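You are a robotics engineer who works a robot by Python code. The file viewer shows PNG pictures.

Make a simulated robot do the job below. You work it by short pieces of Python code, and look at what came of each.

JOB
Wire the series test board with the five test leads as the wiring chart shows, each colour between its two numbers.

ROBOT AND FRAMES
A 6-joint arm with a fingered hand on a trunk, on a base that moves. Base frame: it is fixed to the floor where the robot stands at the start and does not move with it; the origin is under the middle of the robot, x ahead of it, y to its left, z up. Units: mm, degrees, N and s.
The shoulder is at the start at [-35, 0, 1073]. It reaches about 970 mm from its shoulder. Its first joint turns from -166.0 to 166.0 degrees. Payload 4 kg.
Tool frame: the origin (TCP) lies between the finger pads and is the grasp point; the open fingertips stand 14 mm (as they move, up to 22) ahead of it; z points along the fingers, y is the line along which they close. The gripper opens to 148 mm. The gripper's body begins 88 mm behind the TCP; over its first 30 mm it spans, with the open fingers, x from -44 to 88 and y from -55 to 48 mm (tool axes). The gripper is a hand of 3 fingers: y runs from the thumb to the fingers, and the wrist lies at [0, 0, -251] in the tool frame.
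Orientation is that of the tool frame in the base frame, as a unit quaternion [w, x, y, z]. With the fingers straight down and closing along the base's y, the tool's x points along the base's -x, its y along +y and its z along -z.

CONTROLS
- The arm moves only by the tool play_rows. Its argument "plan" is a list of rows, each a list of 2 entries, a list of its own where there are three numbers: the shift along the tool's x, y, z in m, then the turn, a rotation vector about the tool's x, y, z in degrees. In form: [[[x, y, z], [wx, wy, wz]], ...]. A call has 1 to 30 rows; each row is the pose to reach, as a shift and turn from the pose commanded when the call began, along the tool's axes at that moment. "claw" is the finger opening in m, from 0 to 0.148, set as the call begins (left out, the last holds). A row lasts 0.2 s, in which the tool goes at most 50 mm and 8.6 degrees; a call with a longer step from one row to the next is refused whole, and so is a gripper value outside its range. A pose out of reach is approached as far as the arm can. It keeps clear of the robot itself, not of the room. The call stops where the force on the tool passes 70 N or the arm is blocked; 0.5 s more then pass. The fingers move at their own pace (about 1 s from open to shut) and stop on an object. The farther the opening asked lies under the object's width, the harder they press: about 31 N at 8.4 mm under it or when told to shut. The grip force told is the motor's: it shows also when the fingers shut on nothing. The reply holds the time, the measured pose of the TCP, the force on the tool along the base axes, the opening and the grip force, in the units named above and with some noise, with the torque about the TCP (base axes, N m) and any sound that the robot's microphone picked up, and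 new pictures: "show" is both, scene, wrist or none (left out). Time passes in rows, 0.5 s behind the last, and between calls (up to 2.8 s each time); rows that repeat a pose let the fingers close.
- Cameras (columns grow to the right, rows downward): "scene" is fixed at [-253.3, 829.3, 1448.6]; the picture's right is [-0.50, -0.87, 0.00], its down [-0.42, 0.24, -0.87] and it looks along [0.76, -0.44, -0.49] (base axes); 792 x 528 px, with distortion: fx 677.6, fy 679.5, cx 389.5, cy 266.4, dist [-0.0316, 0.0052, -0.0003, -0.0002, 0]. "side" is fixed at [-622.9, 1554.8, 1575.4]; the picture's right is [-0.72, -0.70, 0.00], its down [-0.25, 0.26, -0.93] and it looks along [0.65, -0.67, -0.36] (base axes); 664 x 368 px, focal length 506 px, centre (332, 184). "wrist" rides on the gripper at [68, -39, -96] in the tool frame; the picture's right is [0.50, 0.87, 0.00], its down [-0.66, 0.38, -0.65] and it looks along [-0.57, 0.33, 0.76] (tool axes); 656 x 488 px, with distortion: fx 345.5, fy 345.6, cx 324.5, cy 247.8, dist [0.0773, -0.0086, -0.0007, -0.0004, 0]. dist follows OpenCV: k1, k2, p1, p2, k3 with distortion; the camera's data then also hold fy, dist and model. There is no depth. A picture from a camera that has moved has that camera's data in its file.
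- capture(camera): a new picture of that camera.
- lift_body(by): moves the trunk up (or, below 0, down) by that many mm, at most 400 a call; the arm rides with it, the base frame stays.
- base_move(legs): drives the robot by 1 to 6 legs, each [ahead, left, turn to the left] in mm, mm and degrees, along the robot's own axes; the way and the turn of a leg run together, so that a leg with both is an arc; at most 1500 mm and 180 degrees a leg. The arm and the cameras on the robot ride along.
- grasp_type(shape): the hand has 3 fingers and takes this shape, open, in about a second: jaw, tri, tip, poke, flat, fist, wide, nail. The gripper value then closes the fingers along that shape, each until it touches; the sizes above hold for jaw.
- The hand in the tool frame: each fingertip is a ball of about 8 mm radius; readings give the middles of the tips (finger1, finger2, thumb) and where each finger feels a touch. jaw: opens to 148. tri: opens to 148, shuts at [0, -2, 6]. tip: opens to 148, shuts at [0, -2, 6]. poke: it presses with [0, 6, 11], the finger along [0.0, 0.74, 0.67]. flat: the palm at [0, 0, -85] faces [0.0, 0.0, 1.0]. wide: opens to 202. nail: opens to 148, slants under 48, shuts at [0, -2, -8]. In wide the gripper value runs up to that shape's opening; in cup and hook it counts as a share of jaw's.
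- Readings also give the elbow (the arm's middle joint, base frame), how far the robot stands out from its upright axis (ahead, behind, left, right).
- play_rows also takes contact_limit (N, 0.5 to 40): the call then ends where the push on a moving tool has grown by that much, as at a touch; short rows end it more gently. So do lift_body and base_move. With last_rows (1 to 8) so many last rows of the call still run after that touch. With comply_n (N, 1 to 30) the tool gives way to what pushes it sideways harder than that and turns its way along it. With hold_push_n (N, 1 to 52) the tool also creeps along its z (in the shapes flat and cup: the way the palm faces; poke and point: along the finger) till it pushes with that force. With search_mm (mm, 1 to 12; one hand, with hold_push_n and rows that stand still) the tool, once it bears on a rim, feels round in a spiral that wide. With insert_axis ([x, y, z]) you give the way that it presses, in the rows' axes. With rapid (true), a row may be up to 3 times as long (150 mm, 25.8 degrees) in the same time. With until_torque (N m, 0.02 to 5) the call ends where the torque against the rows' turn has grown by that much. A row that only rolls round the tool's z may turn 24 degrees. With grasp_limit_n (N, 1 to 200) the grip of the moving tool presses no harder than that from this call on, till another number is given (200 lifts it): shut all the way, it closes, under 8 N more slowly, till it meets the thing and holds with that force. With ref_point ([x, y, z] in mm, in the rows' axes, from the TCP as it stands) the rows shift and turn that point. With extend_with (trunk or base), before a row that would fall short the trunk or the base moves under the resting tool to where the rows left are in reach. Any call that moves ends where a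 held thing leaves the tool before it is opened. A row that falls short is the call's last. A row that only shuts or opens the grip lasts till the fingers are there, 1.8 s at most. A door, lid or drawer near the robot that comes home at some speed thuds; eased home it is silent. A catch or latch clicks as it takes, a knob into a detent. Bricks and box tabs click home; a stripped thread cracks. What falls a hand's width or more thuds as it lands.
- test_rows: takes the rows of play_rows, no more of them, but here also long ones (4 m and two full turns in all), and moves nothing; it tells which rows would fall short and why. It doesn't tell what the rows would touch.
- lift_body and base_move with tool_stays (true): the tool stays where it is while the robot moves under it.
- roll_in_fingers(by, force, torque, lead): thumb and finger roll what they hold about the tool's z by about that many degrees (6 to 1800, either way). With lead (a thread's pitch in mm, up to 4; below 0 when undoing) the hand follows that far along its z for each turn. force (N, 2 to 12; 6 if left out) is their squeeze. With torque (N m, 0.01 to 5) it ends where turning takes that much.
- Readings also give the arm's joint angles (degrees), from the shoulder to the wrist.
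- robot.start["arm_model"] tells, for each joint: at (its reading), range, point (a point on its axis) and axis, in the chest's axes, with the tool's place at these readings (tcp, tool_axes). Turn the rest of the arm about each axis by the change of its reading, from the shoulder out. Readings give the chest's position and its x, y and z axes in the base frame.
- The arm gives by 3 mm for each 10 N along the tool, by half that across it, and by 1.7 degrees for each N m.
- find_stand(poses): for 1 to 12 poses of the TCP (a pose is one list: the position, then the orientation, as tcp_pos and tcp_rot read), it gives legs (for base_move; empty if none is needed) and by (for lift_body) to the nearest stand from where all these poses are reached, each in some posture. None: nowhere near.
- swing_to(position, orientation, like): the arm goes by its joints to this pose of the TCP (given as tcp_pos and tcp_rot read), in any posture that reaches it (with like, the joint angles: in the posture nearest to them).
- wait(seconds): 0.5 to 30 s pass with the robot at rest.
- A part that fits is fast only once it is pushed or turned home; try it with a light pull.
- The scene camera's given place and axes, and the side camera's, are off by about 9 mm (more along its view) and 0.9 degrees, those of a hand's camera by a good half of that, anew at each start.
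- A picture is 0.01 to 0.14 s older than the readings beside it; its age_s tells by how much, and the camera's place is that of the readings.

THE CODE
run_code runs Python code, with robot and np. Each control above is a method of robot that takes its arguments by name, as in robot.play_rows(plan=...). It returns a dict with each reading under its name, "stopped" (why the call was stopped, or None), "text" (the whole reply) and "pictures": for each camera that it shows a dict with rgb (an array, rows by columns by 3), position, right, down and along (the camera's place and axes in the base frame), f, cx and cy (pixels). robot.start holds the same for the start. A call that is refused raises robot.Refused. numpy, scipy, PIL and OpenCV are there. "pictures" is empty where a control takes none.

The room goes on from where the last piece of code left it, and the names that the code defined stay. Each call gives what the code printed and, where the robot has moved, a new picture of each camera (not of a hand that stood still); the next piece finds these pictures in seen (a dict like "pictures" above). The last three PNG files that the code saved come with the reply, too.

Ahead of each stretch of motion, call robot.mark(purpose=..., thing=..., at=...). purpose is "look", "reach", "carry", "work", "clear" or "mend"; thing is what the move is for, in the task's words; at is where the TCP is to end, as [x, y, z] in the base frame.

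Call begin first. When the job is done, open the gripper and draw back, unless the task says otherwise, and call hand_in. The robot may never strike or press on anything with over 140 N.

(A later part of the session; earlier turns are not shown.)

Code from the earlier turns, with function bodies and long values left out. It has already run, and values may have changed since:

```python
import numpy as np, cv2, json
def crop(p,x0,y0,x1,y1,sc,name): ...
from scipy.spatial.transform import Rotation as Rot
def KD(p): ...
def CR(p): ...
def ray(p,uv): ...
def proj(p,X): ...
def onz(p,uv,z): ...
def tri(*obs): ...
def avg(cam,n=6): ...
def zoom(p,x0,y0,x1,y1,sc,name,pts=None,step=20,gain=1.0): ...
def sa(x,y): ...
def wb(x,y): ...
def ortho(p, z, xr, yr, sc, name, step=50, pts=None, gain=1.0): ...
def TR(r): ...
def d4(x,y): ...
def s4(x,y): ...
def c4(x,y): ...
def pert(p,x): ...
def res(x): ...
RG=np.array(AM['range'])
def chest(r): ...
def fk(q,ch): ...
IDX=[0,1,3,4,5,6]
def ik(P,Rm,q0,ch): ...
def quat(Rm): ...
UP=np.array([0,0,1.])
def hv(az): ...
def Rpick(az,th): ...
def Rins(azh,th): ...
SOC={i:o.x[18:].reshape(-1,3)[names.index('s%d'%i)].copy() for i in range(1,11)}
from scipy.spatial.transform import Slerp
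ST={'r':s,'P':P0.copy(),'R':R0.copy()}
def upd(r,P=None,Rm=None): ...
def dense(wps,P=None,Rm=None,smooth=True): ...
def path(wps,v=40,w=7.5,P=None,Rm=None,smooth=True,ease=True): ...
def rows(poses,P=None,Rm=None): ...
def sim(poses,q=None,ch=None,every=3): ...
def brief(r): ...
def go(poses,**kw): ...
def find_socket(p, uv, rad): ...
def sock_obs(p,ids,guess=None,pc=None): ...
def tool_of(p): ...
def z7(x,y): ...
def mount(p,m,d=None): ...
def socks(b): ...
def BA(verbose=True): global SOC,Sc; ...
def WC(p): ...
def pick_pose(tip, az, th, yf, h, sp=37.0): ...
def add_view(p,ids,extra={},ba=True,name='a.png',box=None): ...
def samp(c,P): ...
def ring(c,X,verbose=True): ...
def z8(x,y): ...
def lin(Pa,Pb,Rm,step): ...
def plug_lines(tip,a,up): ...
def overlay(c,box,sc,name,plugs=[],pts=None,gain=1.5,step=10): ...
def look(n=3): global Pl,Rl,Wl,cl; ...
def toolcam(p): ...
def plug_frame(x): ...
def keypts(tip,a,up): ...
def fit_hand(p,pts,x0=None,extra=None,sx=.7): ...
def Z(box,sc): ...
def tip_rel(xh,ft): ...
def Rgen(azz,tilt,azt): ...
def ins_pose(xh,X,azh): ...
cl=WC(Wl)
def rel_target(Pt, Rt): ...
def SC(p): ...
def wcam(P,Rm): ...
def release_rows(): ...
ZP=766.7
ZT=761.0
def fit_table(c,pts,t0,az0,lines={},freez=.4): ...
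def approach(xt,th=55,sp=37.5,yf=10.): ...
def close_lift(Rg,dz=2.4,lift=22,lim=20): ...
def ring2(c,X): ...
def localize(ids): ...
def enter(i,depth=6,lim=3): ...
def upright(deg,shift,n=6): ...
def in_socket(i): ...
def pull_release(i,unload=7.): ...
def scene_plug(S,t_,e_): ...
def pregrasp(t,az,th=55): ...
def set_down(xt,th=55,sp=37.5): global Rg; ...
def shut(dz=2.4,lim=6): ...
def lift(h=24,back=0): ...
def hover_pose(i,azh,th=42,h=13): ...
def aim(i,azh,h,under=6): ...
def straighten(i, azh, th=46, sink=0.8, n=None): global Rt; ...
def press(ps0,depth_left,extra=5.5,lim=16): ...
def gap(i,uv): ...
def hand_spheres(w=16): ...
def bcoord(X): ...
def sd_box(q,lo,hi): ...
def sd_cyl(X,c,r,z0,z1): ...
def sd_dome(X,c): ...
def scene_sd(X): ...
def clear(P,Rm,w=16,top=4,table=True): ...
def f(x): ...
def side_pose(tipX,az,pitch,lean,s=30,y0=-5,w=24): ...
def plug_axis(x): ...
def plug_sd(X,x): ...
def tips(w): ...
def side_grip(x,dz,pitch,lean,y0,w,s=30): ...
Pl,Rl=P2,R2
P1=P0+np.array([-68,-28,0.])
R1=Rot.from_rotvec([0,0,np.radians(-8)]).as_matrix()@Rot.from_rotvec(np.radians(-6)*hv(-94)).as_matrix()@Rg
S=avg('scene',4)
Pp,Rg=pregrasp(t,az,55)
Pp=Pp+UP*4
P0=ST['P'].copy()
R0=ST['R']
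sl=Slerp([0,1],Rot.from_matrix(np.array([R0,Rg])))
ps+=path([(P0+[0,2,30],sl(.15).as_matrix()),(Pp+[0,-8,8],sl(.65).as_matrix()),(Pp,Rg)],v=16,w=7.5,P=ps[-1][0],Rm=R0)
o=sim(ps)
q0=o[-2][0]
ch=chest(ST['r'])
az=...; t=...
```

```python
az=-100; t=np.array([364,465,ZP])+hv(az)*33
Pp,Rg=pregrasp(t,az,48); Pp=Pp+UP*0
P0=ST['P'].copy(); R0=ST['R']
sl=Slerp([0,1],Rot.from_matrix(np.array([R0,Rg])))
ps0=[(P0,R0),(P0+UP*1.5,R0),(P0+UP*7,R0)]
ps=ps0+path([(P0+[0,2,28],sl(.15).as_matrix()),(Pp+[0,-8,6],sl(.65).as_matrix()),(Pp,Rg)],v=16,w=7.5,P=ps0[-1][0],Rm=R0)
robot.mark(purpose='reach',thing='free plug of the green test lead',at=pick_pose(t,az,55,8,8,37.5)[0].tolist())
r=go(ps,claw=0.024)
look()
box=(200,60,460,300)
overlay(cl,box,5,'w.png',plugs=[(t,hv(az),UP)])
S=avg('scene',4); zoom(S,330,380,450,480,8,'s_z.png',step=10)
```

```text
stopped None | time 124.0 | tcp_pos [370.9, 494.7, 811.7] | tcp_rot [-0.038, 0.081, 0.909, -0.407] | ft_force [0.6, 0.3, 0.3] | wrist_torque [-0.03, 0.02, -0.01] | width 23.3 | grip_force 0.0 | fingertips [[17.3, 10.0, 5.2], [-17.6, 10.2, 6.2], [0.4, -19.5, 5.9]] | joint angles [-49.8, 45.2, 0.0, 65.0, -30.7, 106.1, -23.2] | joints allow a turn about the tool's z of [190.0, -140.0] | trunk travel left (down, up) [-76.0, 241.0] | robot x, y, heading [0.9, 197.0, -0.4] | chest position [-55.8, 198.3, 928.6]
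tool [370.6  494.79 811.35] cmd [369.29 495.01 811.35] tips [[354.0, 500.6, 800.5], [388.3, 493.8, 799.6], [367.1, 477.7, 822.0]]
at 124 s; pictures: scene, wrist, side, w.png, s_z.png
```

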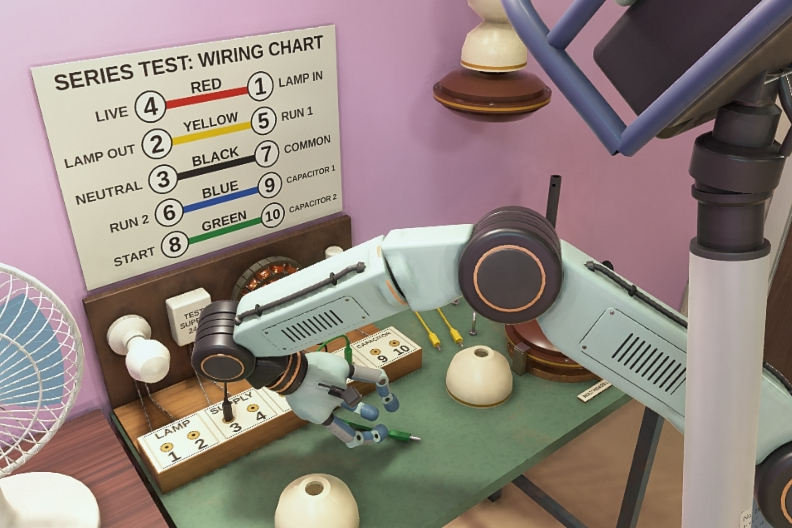

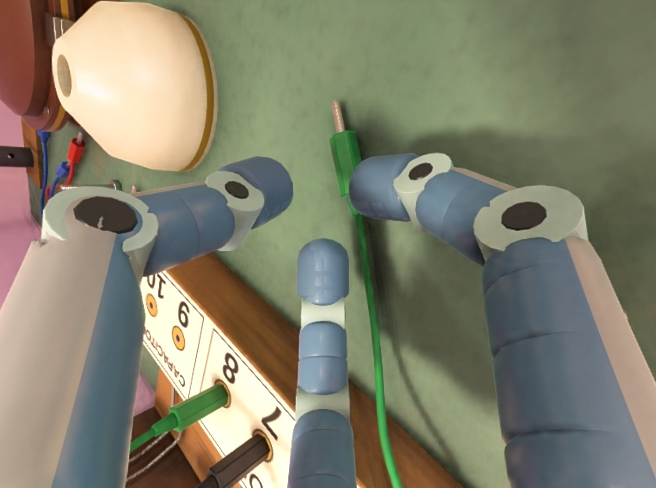

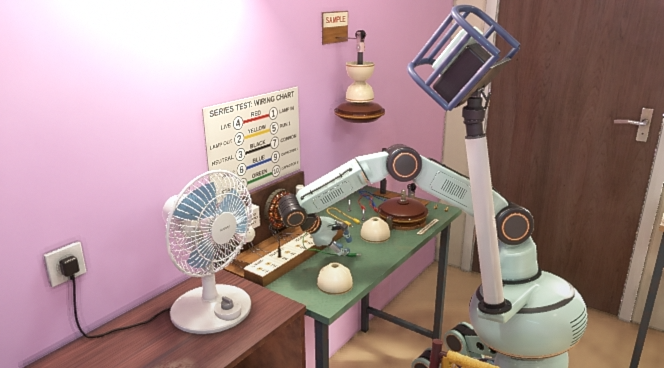

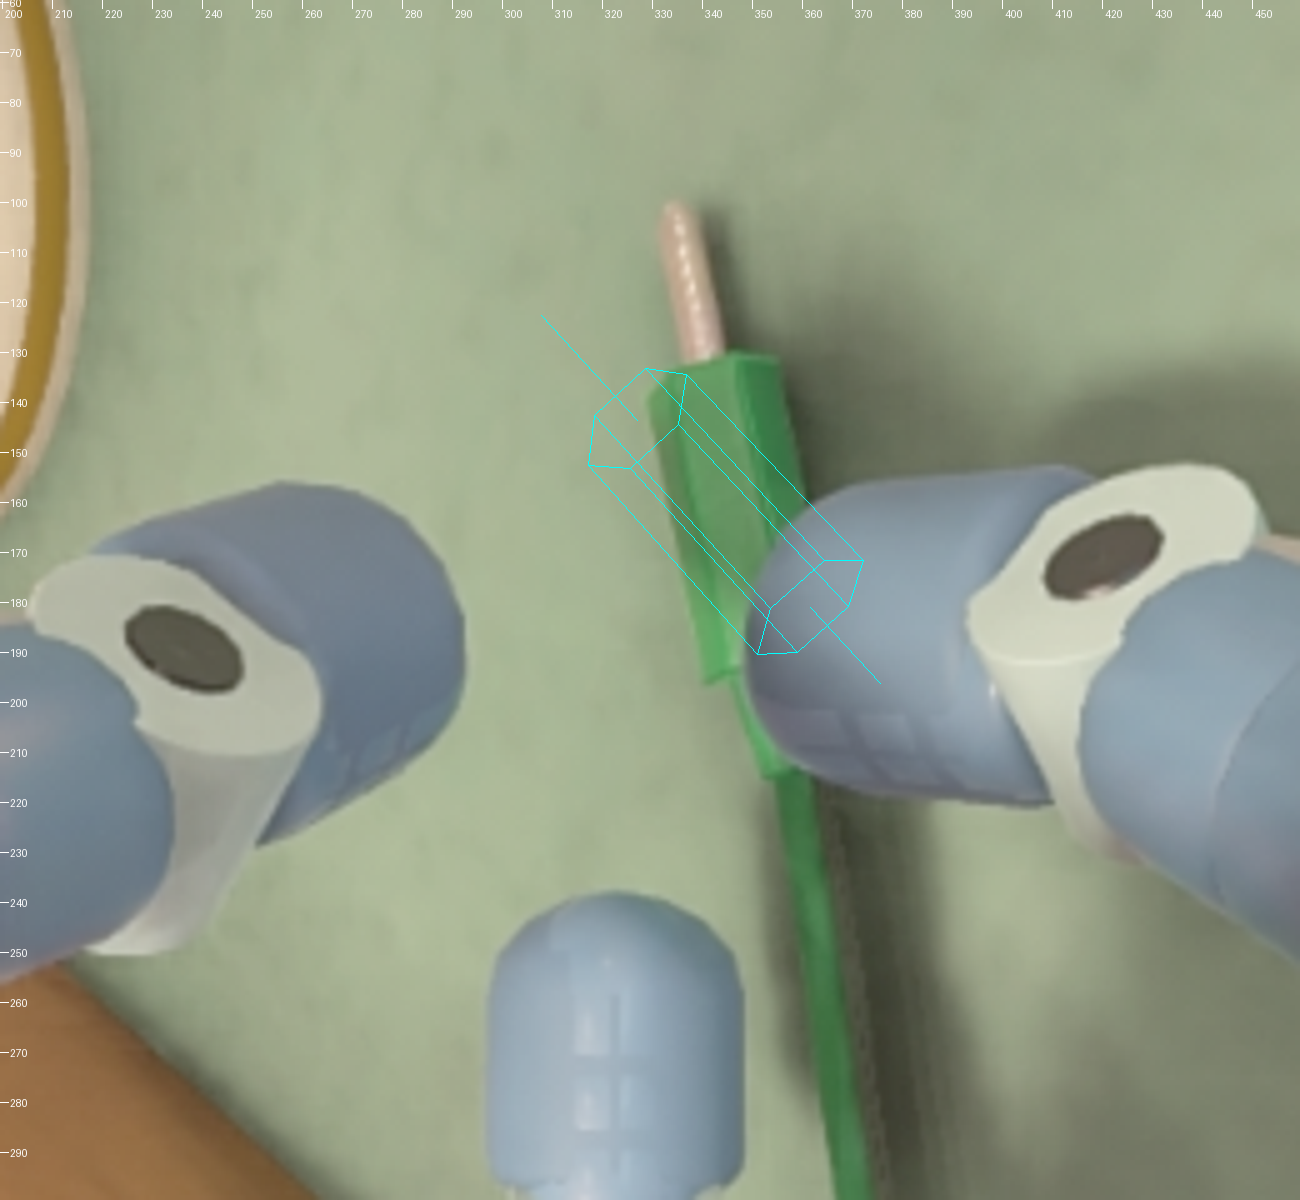

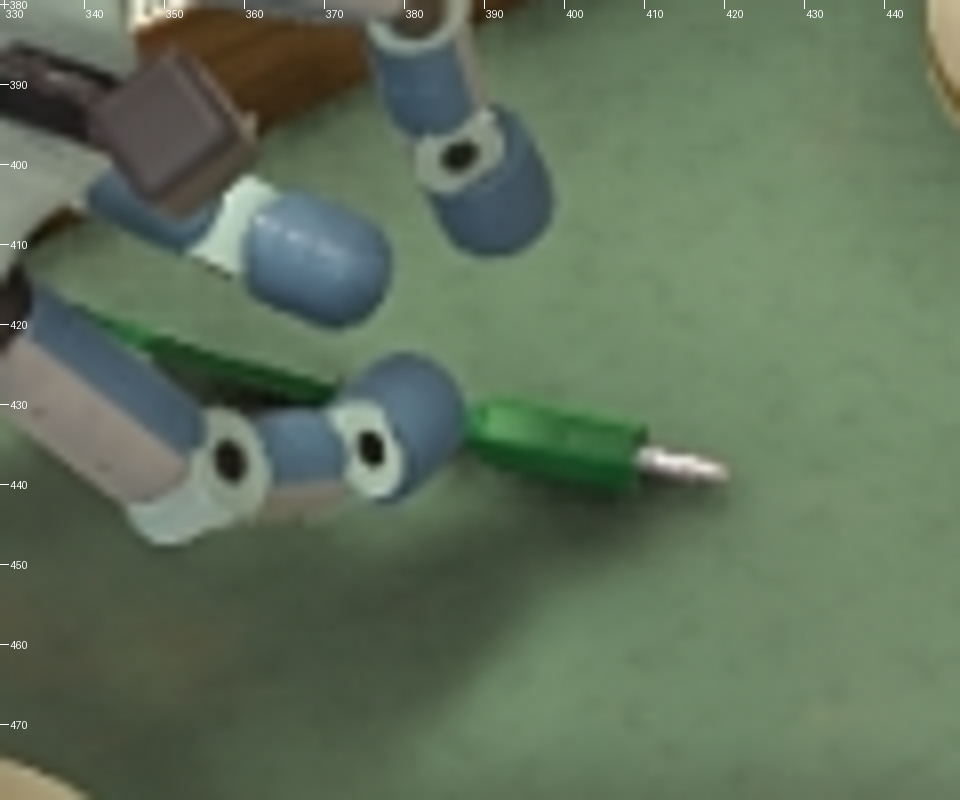

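```python
z=Z(box,5)
xt,fr=fit_table(cl,dict(T=z(677,214),F0=z(678,365),F1=z(735,352),F2=z(778,360),Fm=z(650,400),Bm=z(705,684)),t,-127)
overlay(cl,(290,80,400,240),8,'w.png',plugs=[fr],pts=None)
print(proj(SC(S),[fr[0],fr[0]-fr[1]*16.4,fr[0]-fr[1]*43.5]))
q0=np.array(ST['r']['joint angles'])
for th in(45,48,50,52,55):
  for da in(0,5,10):
    Pg_,Rg_=pick_pose(xt[:3],xt[3]+da,th,8,8,sp=37.5); q2,e2=ik(Pg_,Rg_,q0,ch); q1,e1=ik(Pg_-Rg_[:,2]*12+UP*7,Rg_,q2,ch)
    print(th,da,q1[IDX].round(),q2[IDX].round(),clear(Pg_,Rg_,top=3))
```

```text
table fit [ 342.36  443.03  766.89 -133.52    2.35] res [ 0.7  1.8 -2.1  1.6  1.7 -0.3  0.3 -0.3 -1.2 -1.7  0.7 -1.3  0.5 -2.2  0.2]
[[420.21 437.35]
 [408.91 435.39]
 [390.42 432.17]]
45 0 [-39.  47.  60. -12. 109.  -4.] [-39.  46.  63. -12. 105.  -3.] [(18.4, 'plate', 'palm'), (31.4, 'plug7', 'palm'), (35.9, 'stator', 'wrist')]
45 5 [-41.  46.  61. -15. 108.  -6.] [-41.  46.  64. -15. 105.  -6.] [(21.7, 'plate', 'palm'), (38.9, 'plug7', 'palm'), (48.0, 'stator', 'wrist')]
45 10 [-43.  46.  63. -17. 107.  -9.] [-42.  46.  66. -17. 104.  -9.] [(25.5, 'plate', 'f2'), (47.1, 'plug7', 'palm'), (55.7, 'lamp', 'wrist')]
48 0 [-39.  50.  56. -12. 113.  -4.] [-39.  49.  60. -12. 109.  -4.] [(12.9, 'plate', 'palm'), (28.2, 'stator', 'wrist'), (28.5, 'plug7', 'palm')]
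48 5 [-41.  49.  57. -15. 112.  -7.] [-41.  49.  61. -15. 108.  -6.] [(16.4, 'plate', 'palm'), (36.4, 'plug7', 'palm'), (41.0, 'stator', 'wrist')]
48 10 [-43.  48.  59. -18. 110. -10.] [-42.  48.  63. -18. 107.  -9.] [(21.3, 'plate', 'palm'), (44.3, 'lamp', 'wrist'), (45.3, 'plug7', 'palm')]
50 0 [-39.  51.  53. -13. 115.  -4.] [-39.  51.  57. -13. 112.  -4.] [(9.2, 'plate', 'palm'), (23.4, 'stator', 'wrist'), (27.0, 'plug7', 'palm')]
50 5 [-41.  51.  55. -15. 114.  -7.] [-41.  50.  59. -15. 111.  -7.] [(12.9, 'plate', 'palm'), (35.0, 'plug7', 'palm'), (36.9, 'stator', 'wrist')]
50 10 [-43.  50.  57. -18. 113. -10.] [-42.  50.  61. -18. 110.  -9.] [(18.1, 'plate', 'palm'), (37.2, 'lamp', 'wrist'), (41.2, 'plug3', 'wrist')]
52 0 [-39.  53.  51. -13. 118.  -5.] [-39.  52.  55. -13. 115.  -4.] [(5.5, 'plate', 'palm'), (18.8, 'stator', 'wrist'), (25.3, 'plug7', 'palm')]
52 5 [-41.  53.  52. -16. 117.  -7.] [-41.  52.  57. -16. 114.  -7.] [(9.5, 'plate', 'palm'), (33.1, 'stator', 'wrist'), (33.9, 'plug7', 'palm')]
52 10 [-43.  52.  54. -19. 115. -10.] [-42.  51.  58. -19. 112.  -9.] [(15.0, 'plate', 'palm'), (30.6, 'lamp', 'wrist'), (33.0, 'plug3', 'wrist')]
55 0 [-39.  56.  46. -13. 122.  -5.] [-39.  55.  51. -13. 119.  -4.] [(0.0, 'plate', 'palm'), (12.3, 'stator', 'wrist'), (22.6, 'plug7', 'palm')]
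55 5 [-41.  56.  48. -16. 121.  -8.] [-41.  54.  53. -16. 117.  -7.] [(4.5, 'plate', 'palm'), (27.3, 'plug3', 'wrist'), (28.0, 'lamp', 'wrist')]
55 10 [-43.  55.  51. -19. 119. -11.] [-42.  54.  55. -19. 116. -10.] [(10.7, 'plate', 'palm'), (20.6, 'plug3', 'wrist'), (22.1, 'lamp', 'wrist')]
at 124 s; pictures: w.png
```

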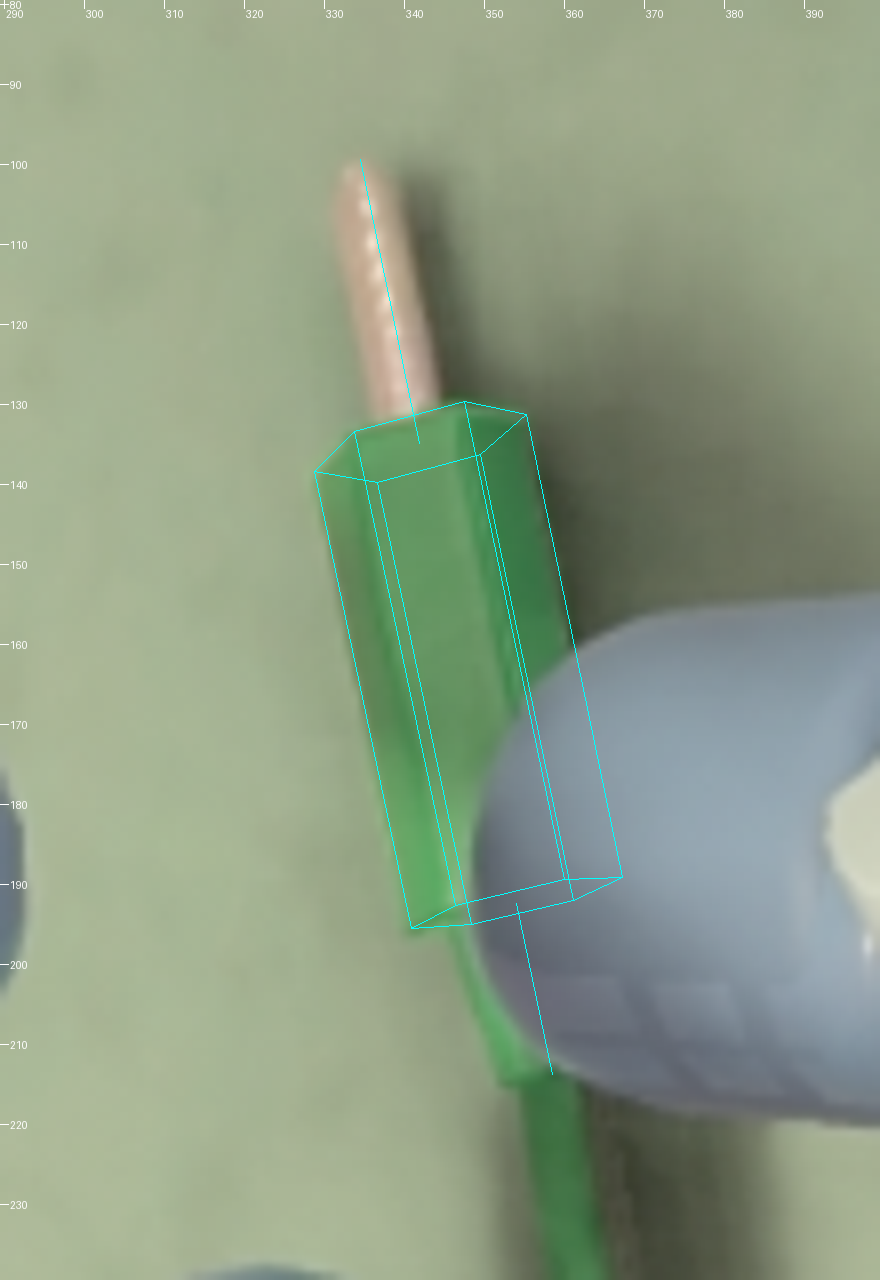

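```python
xt2=xt.copy(); xt2[3]=-131.5; xt2[:2]=xt[:2]-hv(xt[3])[:2]*33+hv(-131.5)[:2]*33
Pg,Rg=approach(xt2,th=48,sp=37.5,yf=8.)
robot.mark(purpose='reach',thing='free plug of the green test lead',at=Pg.tolist())
ps=path([(Pg-Rg[:,2]*10+UP*14,Rg),(Pg-Rg[:,2]*3+UP*6,Rg),(Pg+UP*2.5,Rg)],v=9,w=6)
o=sim(ps)
r=go(ps,claw=0.017)
r=go(lin(ST['P'],Pg-UP*3.5,Rg,0.8),contact_limit=4)
look()
overlay(cl,box,5,'w.png',plugs=[fr])
```

```text
0 [369. 494. 811.] [-49.  45.  65. -30. 106. -22.] dq1 el [ 213.  420. 1110.] wr [408. 676. 978.] 
3 [370. 485. 805.] [-45.  47.  60. -22. 110. -14.] dq3 el [ 232.  411. 1093.] wr [452. 652. 973.] 
6 [370. 475. 797.] [-40.  48.  58. -14. 111.  -5.] dq3 el [ 251.  394. 1084.] wr [492. 614. 965.] 
9 [366. 470. 781.] [-40.  48.  61. -14. 109.  -5.] dq0 el [ 252.  393. 1084.] wr [488. 610. 950.] 
stopped None | time 126.2 | tcp_pos [368.2, 471.1, 781.2] | tcp_rot [-0.143, 0.325, 0.853, -0.382] | ft_force [0.5, 0.0, 0.4] | wrist_torque [-0.02, -0.02, 0.0] | width 17.5 | grip_force 0.0 | fingertips [[14.0, 8.4, 5.9], [-13.8, 7.7, 6.0], [-0.2, -15.8, 4.9]] | joint angles [-39.7, 48.9, 0.0, 59.6, -13.6, 109.6, -4.7] | joints allow a turn about the tool's z of [170.0, -160.0] | trunk travel left (down, up) [-76.0, 241.0] | robot x, y, heading [0.9, 197.0, -0.4] | chest position [-55.8, 198.3, 928.6]
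stopped stopped in row 8: the force on the tool changed by as much as was asked; the commanded pose now lies on the row's line, as far along as the tool got | time 128.6 | tcp_pos [368.4, 470.7, 778.5] | tcp_rot [-0.143, 0.324, 0.854, -0.381] | ft_force [-0.2, -1.2, 3.1] | wrist_torque [-0.01, -0.04, 0.0] | width 16.6 | grip_force 0.1 | fingertips [[13.8, 7.1, 6.1], [-13.8, 7.4, 6.0], [-0.2, -15.8, 4.9]] | touch [[16.9, 14.0, 10.8], [-13.9, 13.9, 12.0], None] | joint angles [-39.6, 49.2, 0.0, 59.6, -13.6, 109.2, -4.6] | joints allow a turn about the tool's z of [170.0, -160.0] | trunk travel left (down, up) [-76.0, 241.0] | robot x, y, heading [0.9, 197.0, -0.4] | chest position [-56.0, 198.2, 928.6] | stopped in row 8 the force on the tool changed by as much as was asked; the commanded pose now lies on the row's line, as far along as the tool got
tool [367.48 470.2  777.65] cmd [368.4 470.7 778.5] tips [[357.3, 479.5, 768.2], [378.2, 461.4, 768.2], [358.2, 459.5, 786.1]]
at 129 s; pictures: scene, wrist, side, w.png
```

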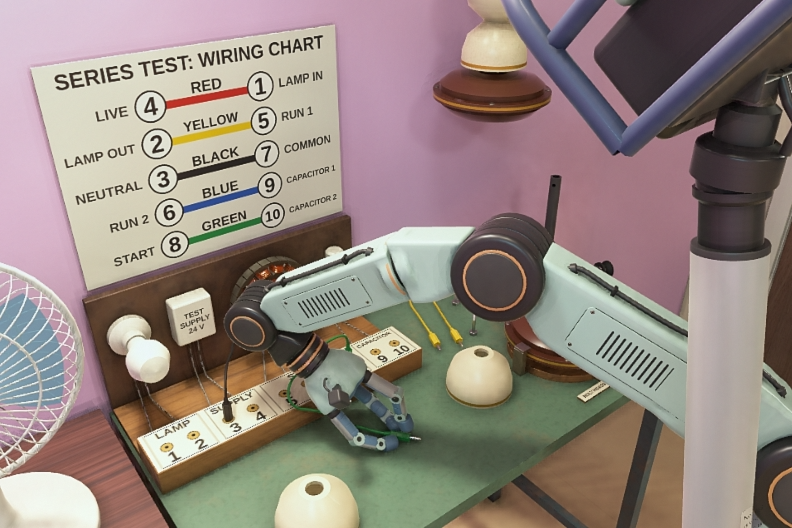

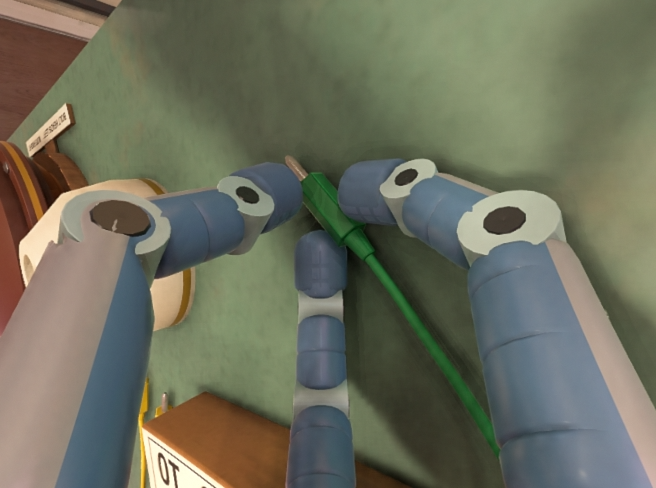

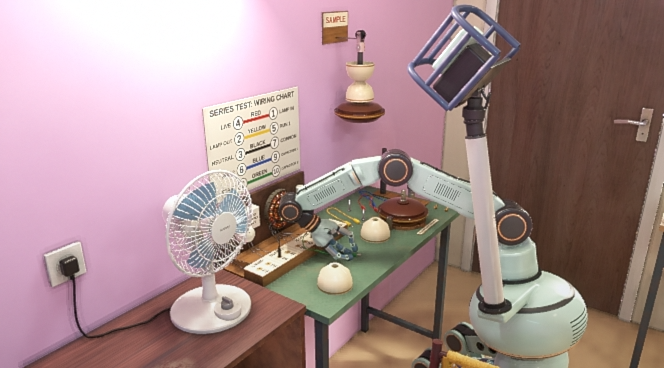

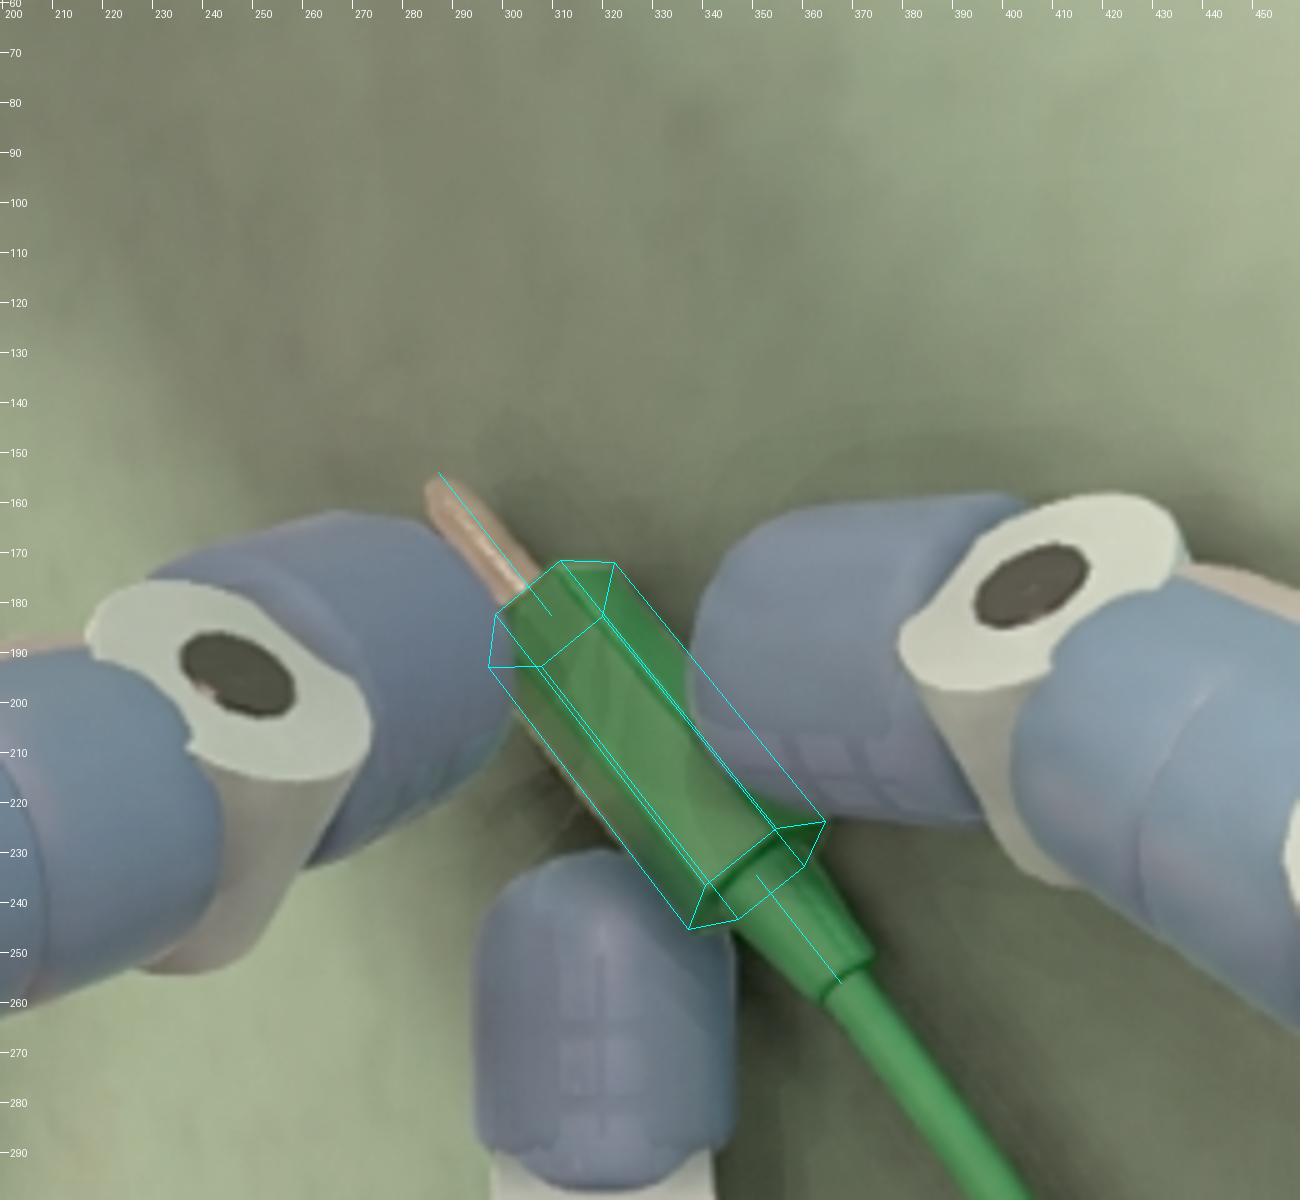

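```python
r=shut()
robot.mark(purpose='carry',thing='green plug to socket 10',at=hover_pose(10,190)[0].tolist())
r=lift(20,0)
look()
zoom(Wl,200,60,460,300,4,'w.png',gain=1.4)
```

```text
stopped None | time 130.8 | tcp_pos [368.9, 471.3, 775.6] | tcp_rot [-0.143, 0.325, 0.853, -0.382] | ft_force [-0.8, 0.3, 5.5] | mean force [-0.45, -0.27, 5.18] | wrist_torque [-0.04, 0.08, 0.0] | width 5.0 | grip_force 5.5 | fingertips [[11.5, 4.0, 4.2], [-10.7, 4.5, 5.6], [0.3, -6.1, 4.6]] | touch [[5.5, 4.5, 7.2], [-5.3, 4.1, 6.9], [-0.2, -0.5, 8.3]] | joint angles [-39.6, 49.5, 0.0, 59.5, -13.7, 109.2, -4.6] | joints allow a turn about the tool's z of [170.0, -160.0] | trunk travel left (down, up) [-76.0, 241.0] | robot x, y, heading [0.9, 197.0, -0.4] | chest position [-56.0, 198.2, 928.6]
stopped stopped in row 5: the held thing left the tool; the commanded pose is now the measured one | time 132.1 | tcp_pos [368.2, 470.1, 782.6] | tcp_rot [-0.143, 0.325, 0.853, -0.382] | ft_force [0.7, -0.5, 0.4] | wrist_torque [-0.02, -0.02, -0.02] | width 4.3 | grip_force 5.8 | fingertips [[10.6, 4.3, 5.1], [-9.3, 3.2, 4.8], [0.1, -6.7, 4.4]] | touch [None, [-5.0, 4.4, 7.3], None] | joint angles [-39.7, 48.8, 0.0, 59.8, -13.6, 109.5, -4.6] | joints allow a turn about the tool's z of [170.0, -160.0] | trunk travel left (down, up) [-76.0, 241.0] | robot x, y, heading [0.9, 197.0, -0.4] | chest position [-55.8, 198.3, 928.6] | stopped in row 5 the held thing left the tool; the commanded pose is now the measured one
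tool [366.08 470.25 782.24] cmd [368.2 470.1 782.6] tips [[357.6, 476.6, 775.6], [372.1, 463.0, 776.7], [360.9, 464.5, 784.3]]
at 132 s; pictures: scene, wrist, side, w.png
```

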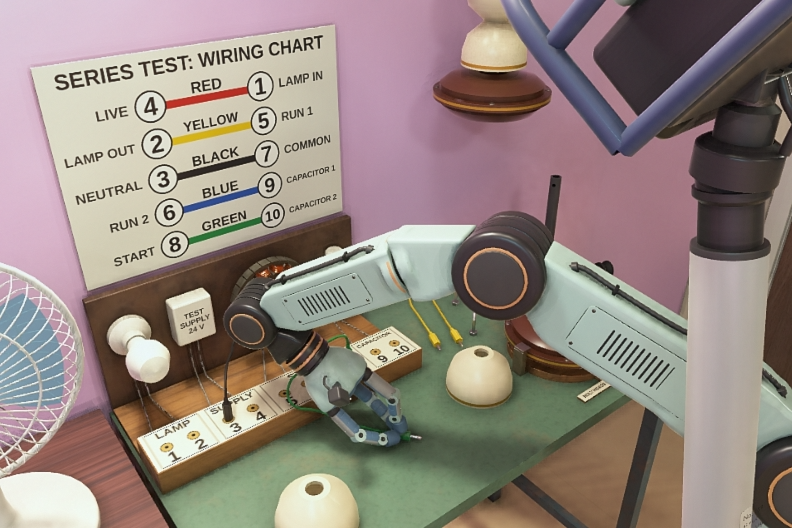

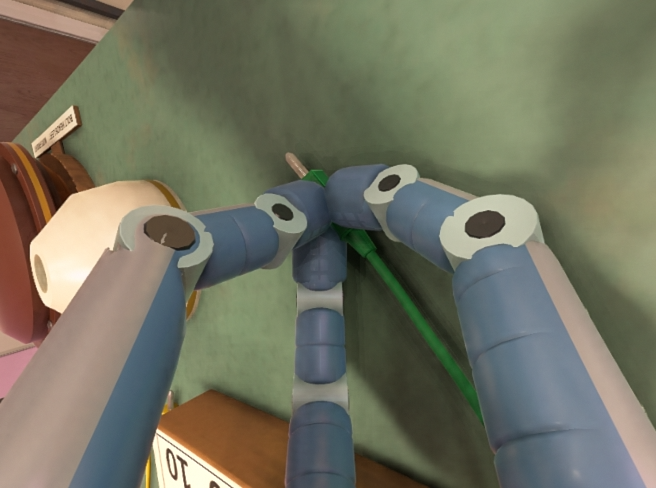

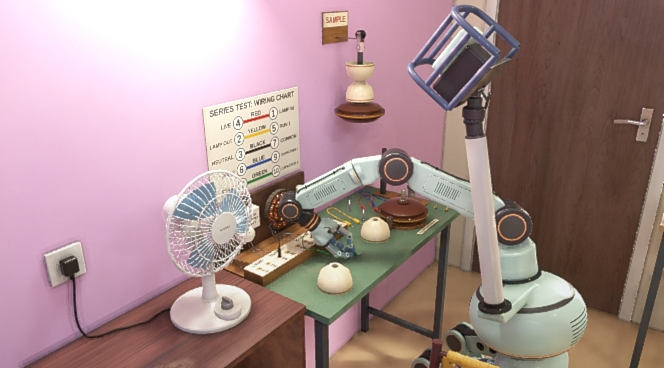

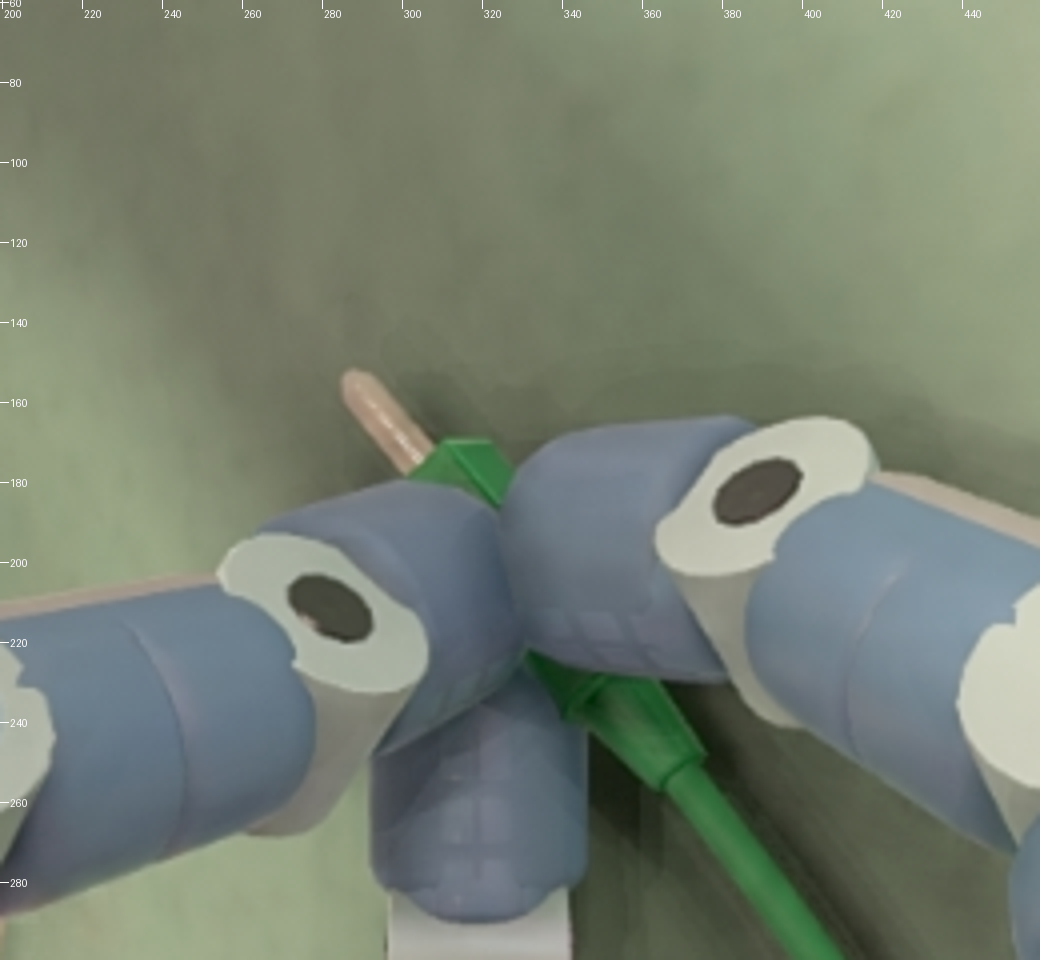

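```python
overlay(cl,(260,130,400,280),8,'w.png',plugs=[fr])
z=Z((200,60,460,300),4)
xh=fit_hand(Wl,dict(T=z(360,388),F1=z(444,440),F2=z(492,441),E=z(683,772)))
tip,a,up=plug_frame(xh); print(Pl+Rl@tip,Pl+Rl@(tip-a*53.8))
tip_rel(xh,ST['r']['fingertips'])
r=robot.capture(camera='wrist'); print({k:r[k] for k in('fingertips','width','grip_force') if k in r}, r.get('touch'))
```

```text
x [ 0.44  7.37  8.77 47.77 -0.4  -1.8 ] sd [0.54 0.43 0.95 1.02 0.66 2.35] tip [  0.69 -16.83  35.42] res [-0.  -0.3  0.7  0.9 -0.6  0.  -0.3 -0.3  1.1 -0.1 -0.2]
[340.73 442.49 771.06] [376.63 482.56 770.81]
behind tip 36.6 lat -10.3 up 4.4 dist 11.2
behind tip 36.2 lat 9.6 up 6.1 dist 11.3
behind tip 29.8 lat -0.0 up 13.4 dist 13.4
{} None
at 132 s; pictures: w.png
```

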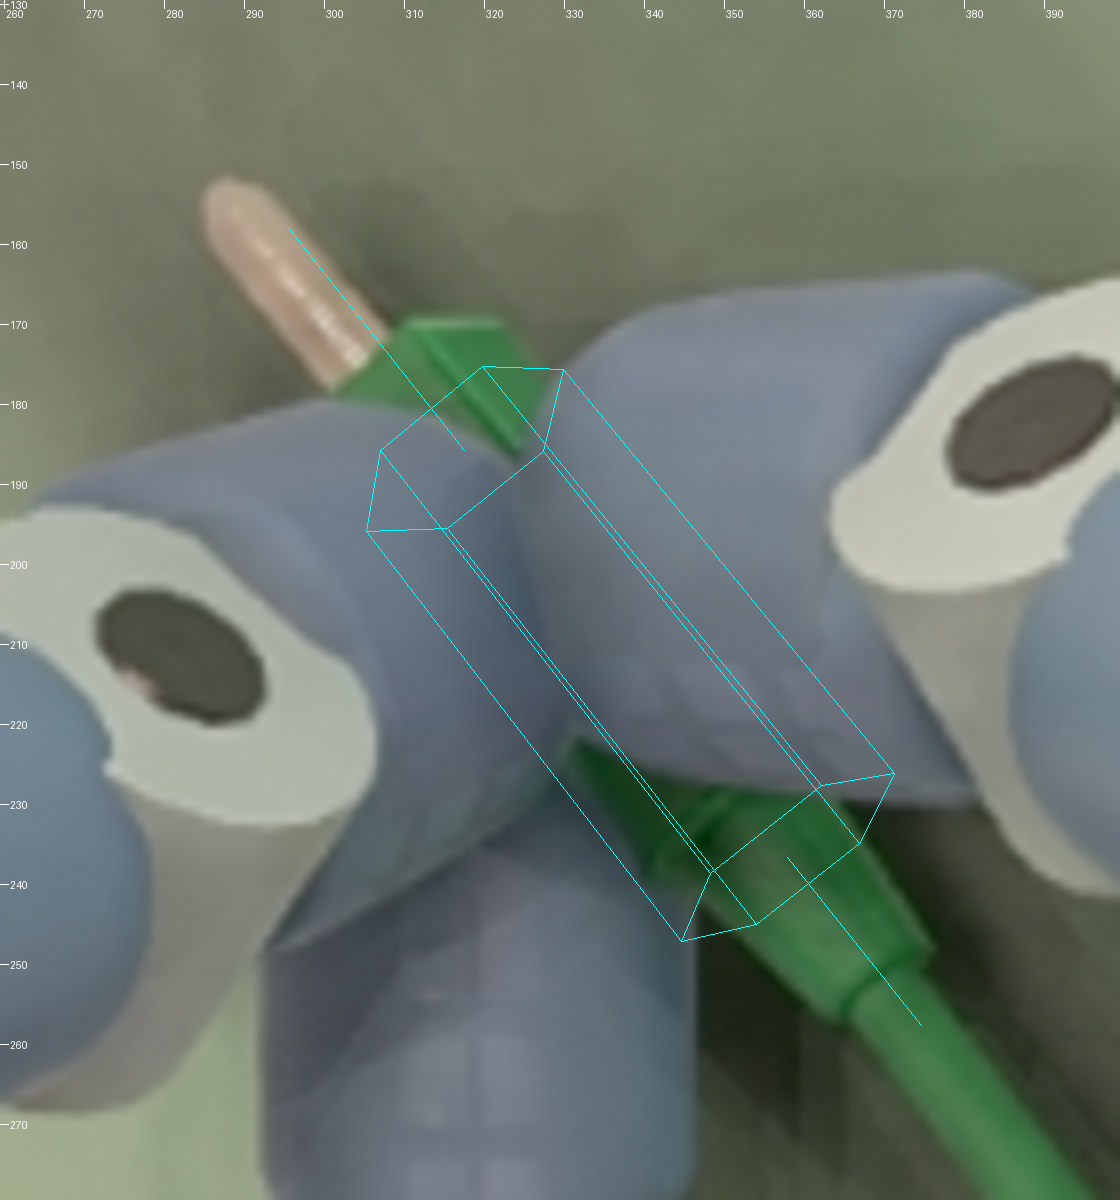

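```python
ST['R']=Rg
P0=ST['P'].copy()
for azh in(172,180,188):
    Ph,Rh=hover_pose(10,azh,th=44,h=13)
    sl=Slerp([0,1],Rot.from_matrix(np.array([Rg,Rh])))
    wps=[(P0+[0,0,22],sl(.06).as_matrix()),(np.array([395,445,845.]),sl(.42).as_matrix()),(np.array([465,402,868.]),sl(.82).as_matrix()),(Ph,Rh)]
    ps=path(wps,v=18,w=5)
    print(azh,len(ps),Ph,clear(Ph,Rh,w=5,top=3))
    o=sim(ps,every=4)
    for th in(30,45):
        Pq,Rq=hover_pose(10,azh,th=th,h=-16); q1,e=ik(Pq,Rq,o[-1][0],chest(ST['r'])); print(' in',th,q1[IDX].round())
```

```text
172 24 [505.24 387.99 848.79] [(27.5, 'plate', 'th'), (53.4, 'plug8', 'f1'), (60.6, 'dome1', 'th')]
0 [368. 470. 788.] [-40.  47.  61. -14. 108.  -4.] dq2 el [ 250.  390. 1091.] wr [488. 607. 961.] 
4 [377. 461. 819.] [-39.  34.  74. -14.  94.   6.] dq4 el [ 221.  351. 1161.] wr [ 460.  566. 1031.] 
8 [391. 449. 839.] [-39.  22.  87. -17.  77.  18.] dq4 el [ 183.  309. 1214.] wr [ 421.  521. 1077.] 
12 [417. 432. 852.] [-38.  13.  98. -24.  61.  32.] dq4 el [ 148.  273. 1246.] wr [ 386.  478. 1096.] 
16 [448. 412. 863.] [-36.   7. 108. -38.  45.  52.] dq6 el [ 122.  248. 1264.] wr [ 354.  442. 1093.] 
20 [484. 395. 859.] [-35.   6. 117. -68.  34.  89.] dq12 el [ 118.  242. 1266.] wr [ 332.  419. 1057.] 
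23 [505. 388. 849.] [-34.   8. 120. -91.  34. 116.] dq5 el [ 131.  250. 1260.] wr [ 327.  413. 1023.] 
 in 30 [ -36.   16.  128. -121.   50.  150.]
 in 45 [-33.  12. 121. -95.  33. 122.]
180 23 [505.11 386.17 848.79] [(27.5, 'plate', 'th'), (52.7, 'dome1', 'th'), (56.1, 'plug8', 'f1')]
0 [368. 470. 789.] [-40.  47.  62. -14. 108.  -4.] dq2 el [ 249.  389. 1092.] wr [487. 607. 962.] 
4 [378. 461. 820.] [-39.  33.  75. -14.  92.   5.] dq4 el [ 218.  347. 1166.] wr [ 458.  562. 1035.] 
8 [393. 447. 840.] [-39.  21.  89. -17.  75.  16.] dq4 el [ 177.  302. 1221.] wr [ 417.  512. 1082.] 
12 [421. 429. 854.] [-37.  11. 101. -24.  56.  28.] dq5 el [ 141.  263. 1253.] wr [ 381.  462. 1099.] 
16 [454. 409. 864.] [-34.   5. 112. -38.  38.  48.] dq6 el [ 112.  237. 1269.] wr [ 348.  420. 1091.] 
20 [494. 391. 854.] [-31.   5. 121. -82.  25.  98.] dq17 el [ 115.  234. 1268.] wr [ 328.  391. 1042.] 
22 [505. 386. 849.] [-31.   6. 123. -99.  26. 117.] dq6 el [ 123.  238. 1265.] wr [ 325.  386. 1023.] 
 in 30 [ -32.   14.  131. -135.   45.  155.]
 in 45 [ -30.   10.  124. -106.   26.  124.]
188 23 [505.24 384.35 848.79] [(27.5, 'plate', 'th'), (46.0, 'dome1', 'th'), (59.3, 'plug8', 'f1')]
0 [368. 470. 789.] [-40.  47.  62. -14. 108.  -4.] dq2 el [ 249.  389. 1092.] wr [487. 607. 962.] 
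4 [378. 461. 820.] [-39.  33.  76. -14.  92.   3.] dq5 el [ 218.  346. 1167.] wr [ 458.  560. 1035.] 
8 [393. 448. 840.] [-38.  20.  90. -16.  74.  12.] dq5 el [ 176.  299. 1223.] wr [ 417.  507. 1083.] 
12 [421. 429. 854.] [-35.  10. 102. -21.  54.  21.] dq5 el [ 138.  259. 1255.] wr [ 382.  452. 1100.] 
16 [454. 409. 864.] [-32.   3. 113. -33.  34.  37.] dq5 el [ 108.  230. 1272.] wr [ 350.  404. 1092.] 
20 [494. 389. 854.] [-28.   3. 123. -85.  17.  93.] dq23 el [ 109.  226. 1272.] wr [ 330.  367. 1042.] 
22 [505. 384. 849.] [ -27.    5.  125. -112.   18.  122.] dq9 el [ 117.  229. 1268.] wr [ 327.  359. 1023.] 
 in 30 [ -27.   13.  134. -151.   42.  162.]
 in 45 [ -26.    8.  125. -121.   19.  131.]
at 132 s; pictures: none, as the robot has not moved
```

```python
def carry(ps,tries=4,**kw):
    # run the rows; after a 'left the tool' stop go on only while the fingers still stand apart on the plug
    while ps and tries:
        n=len(ps) if len(ps)<=30 else (len(ps)+1)//2
        part=ps[:n]
        r=robot.play_rows(plan=rows(part),**kw); upd(r,*part[-1]); kw.pop('claw',None)
        if r.get('stopped'):
            brief(r); return r
        ps=ps[n:]
    brief(r); return r
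azh=178
Ph,Rh=hover_pose(10,azh,th=44,h=13)
sl=Slerp([0,1],Rot.from_matrix(np.array([Rg,Rh])))
wps=[(P0+[0,0,22],sl(.06).as_matrix()),(np.array([395,445,845.]),sl(.42).as_matrix()),(np.array([465,402,868.]),sl(.82).as_matrix()),(Ph,Rh)]
ps=path(wps,v=18,w=5)
robot.mark(purpose='carry',thing='green plug to socket 10',at=Ph.tolist())
r=go(ps)
look()
box=(220,80,440,300); zoom(Wl,*box,5,'w.png',gain=1.4,step=10)
```

```text
stopped None | time 137.0 | tcp_pos [503.4, 386.7, 848.1] | tcp_rot [0.281, 0.662, 0.64, 0.269] | ft_force [0.0, -0.1, 0.3] | wrist_torque [0.02, 0.01, -0.02] | width 3.5 | grip_force 5.8 | fingertips [[10.6, 4.3, 5.1], [-9.0, 5.1, 5.0], [0.3, -3.8, 5.2]] | touch [[5.0, 4.0, 8.9], None, None] | joint angles [-31.6, 6.9, 0.0, 122.2, -95.8, 28.2, 115.7] | joints allow a turn about the tool's z of [50.0, -290.0] | trunk travel left (down, up) [-76.0, 241.0] | robot x, y, heading [0.9, 197.0, -0.4] | chest position [-55.7, 198.3, 928.6]
tool [502.13 387.62 848.87] cmd [505.12 386.62 848.79] tips [[509.1, 398.0, 848.3], [509.0, 378.4, 849.1], [503.2, 387.8, 842.5]]
at 137 s; pictures: scene, wrist, side, w.png
```

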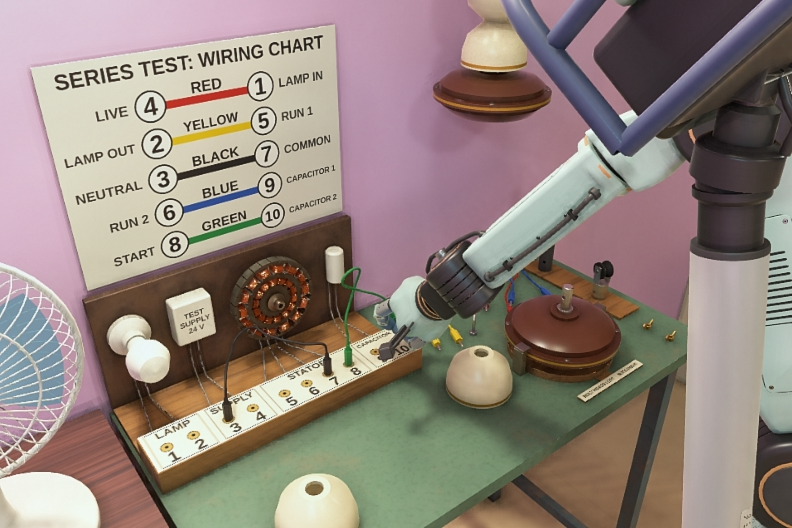

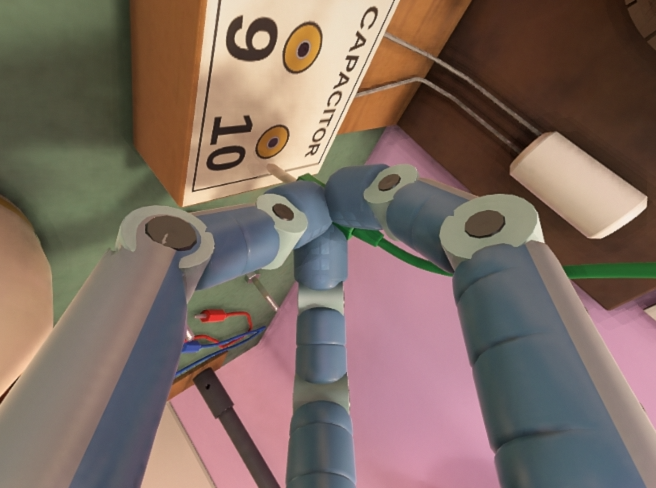

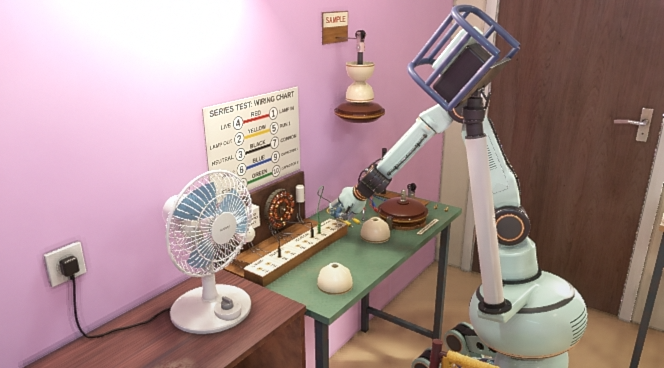

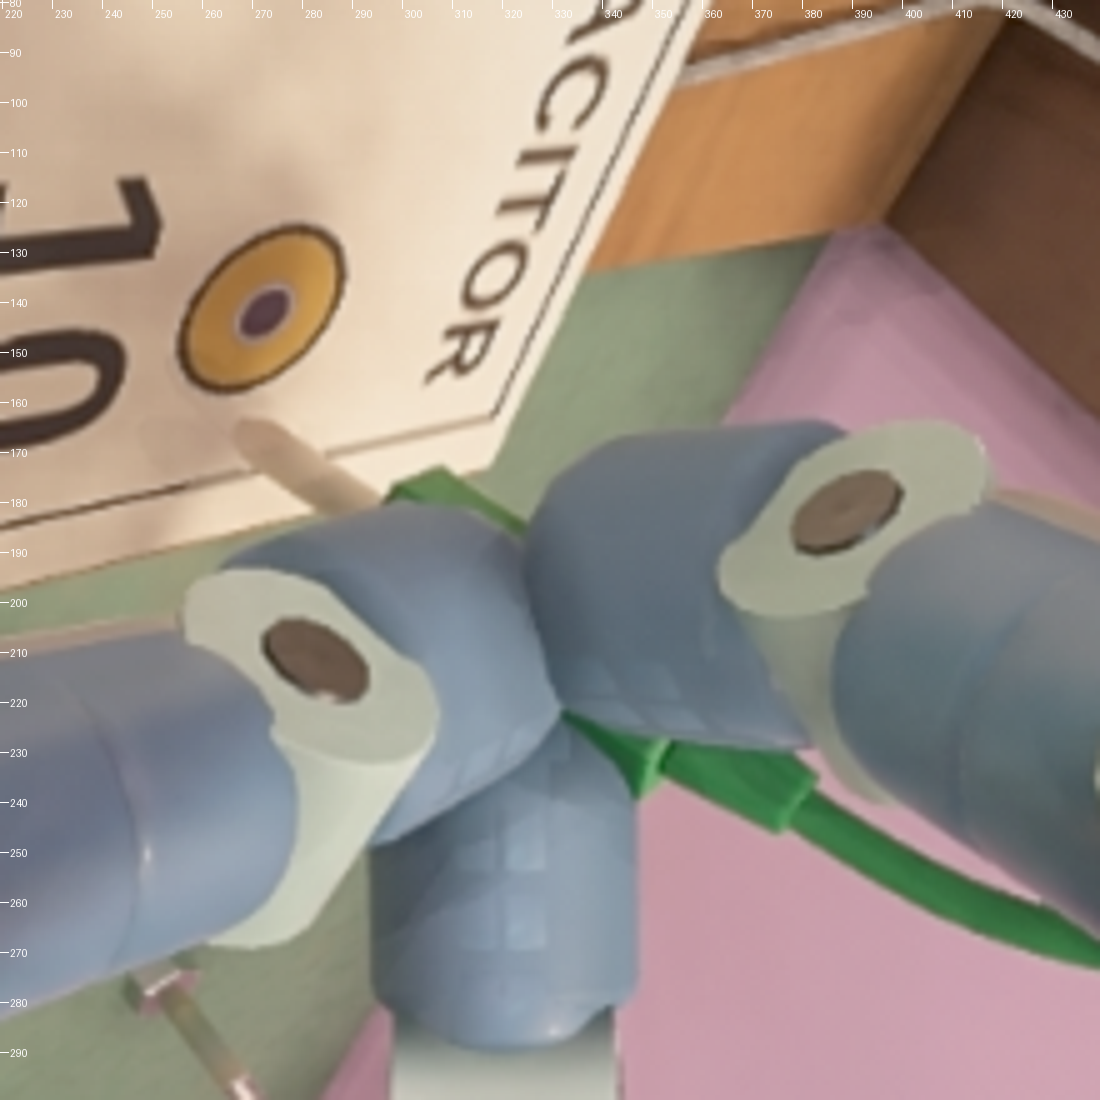

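```python
z=Z(box,5)
xh=fit_hand(Wl,dict(T=z(254,440),F1=z(397,484),F2=z(442,467),E=z(797,803)),x0=np.array([0,9,9,25,0,0.]))
tip_rel(xh,ST['r']['fingertips'])
Pl,Rl=localize([9,10])
overlay(toolcam(Wl),box,5,'w.png',plugs=[plug_frame(xh)])
tip,a,up=plug_frame(xh); print(Pl+Rl@tip-SOC[10],Rl@a)
```

```text
x [-0.26  7.73 11.61 32.12  8.34 -2.42] sd [0.47 0.38 0.85 1.31 0.71 2.46] tip [ -5.48 -22.44  30.55] res [-0.3 -0.4  0.5  0.4 -0.  -0.  -0.2  0.1  0.1  2.8 -0.3]
behind tip 38.1 lat -11.0 up 6.9 dist 12.9
behind tip 36.0 lat 8.5 up 7.4 dist 11.3
behind tip 29.8 lat -2.0 up 11.5 dist 11.7
9 d [-0.49 -1.38] r 8.48 n 72; 10 d [-0.32 -1.62] r 8.58 n 72; 
shift [ 0.86  1.11 -0.27  0.12  0.   -0.02  8.51] sd [0.36 0.32 0.38]
[-9.26 -3.21 10.  ] [-0.22 -0.14 -0.97]
at 137 s; pictures: w.png
```

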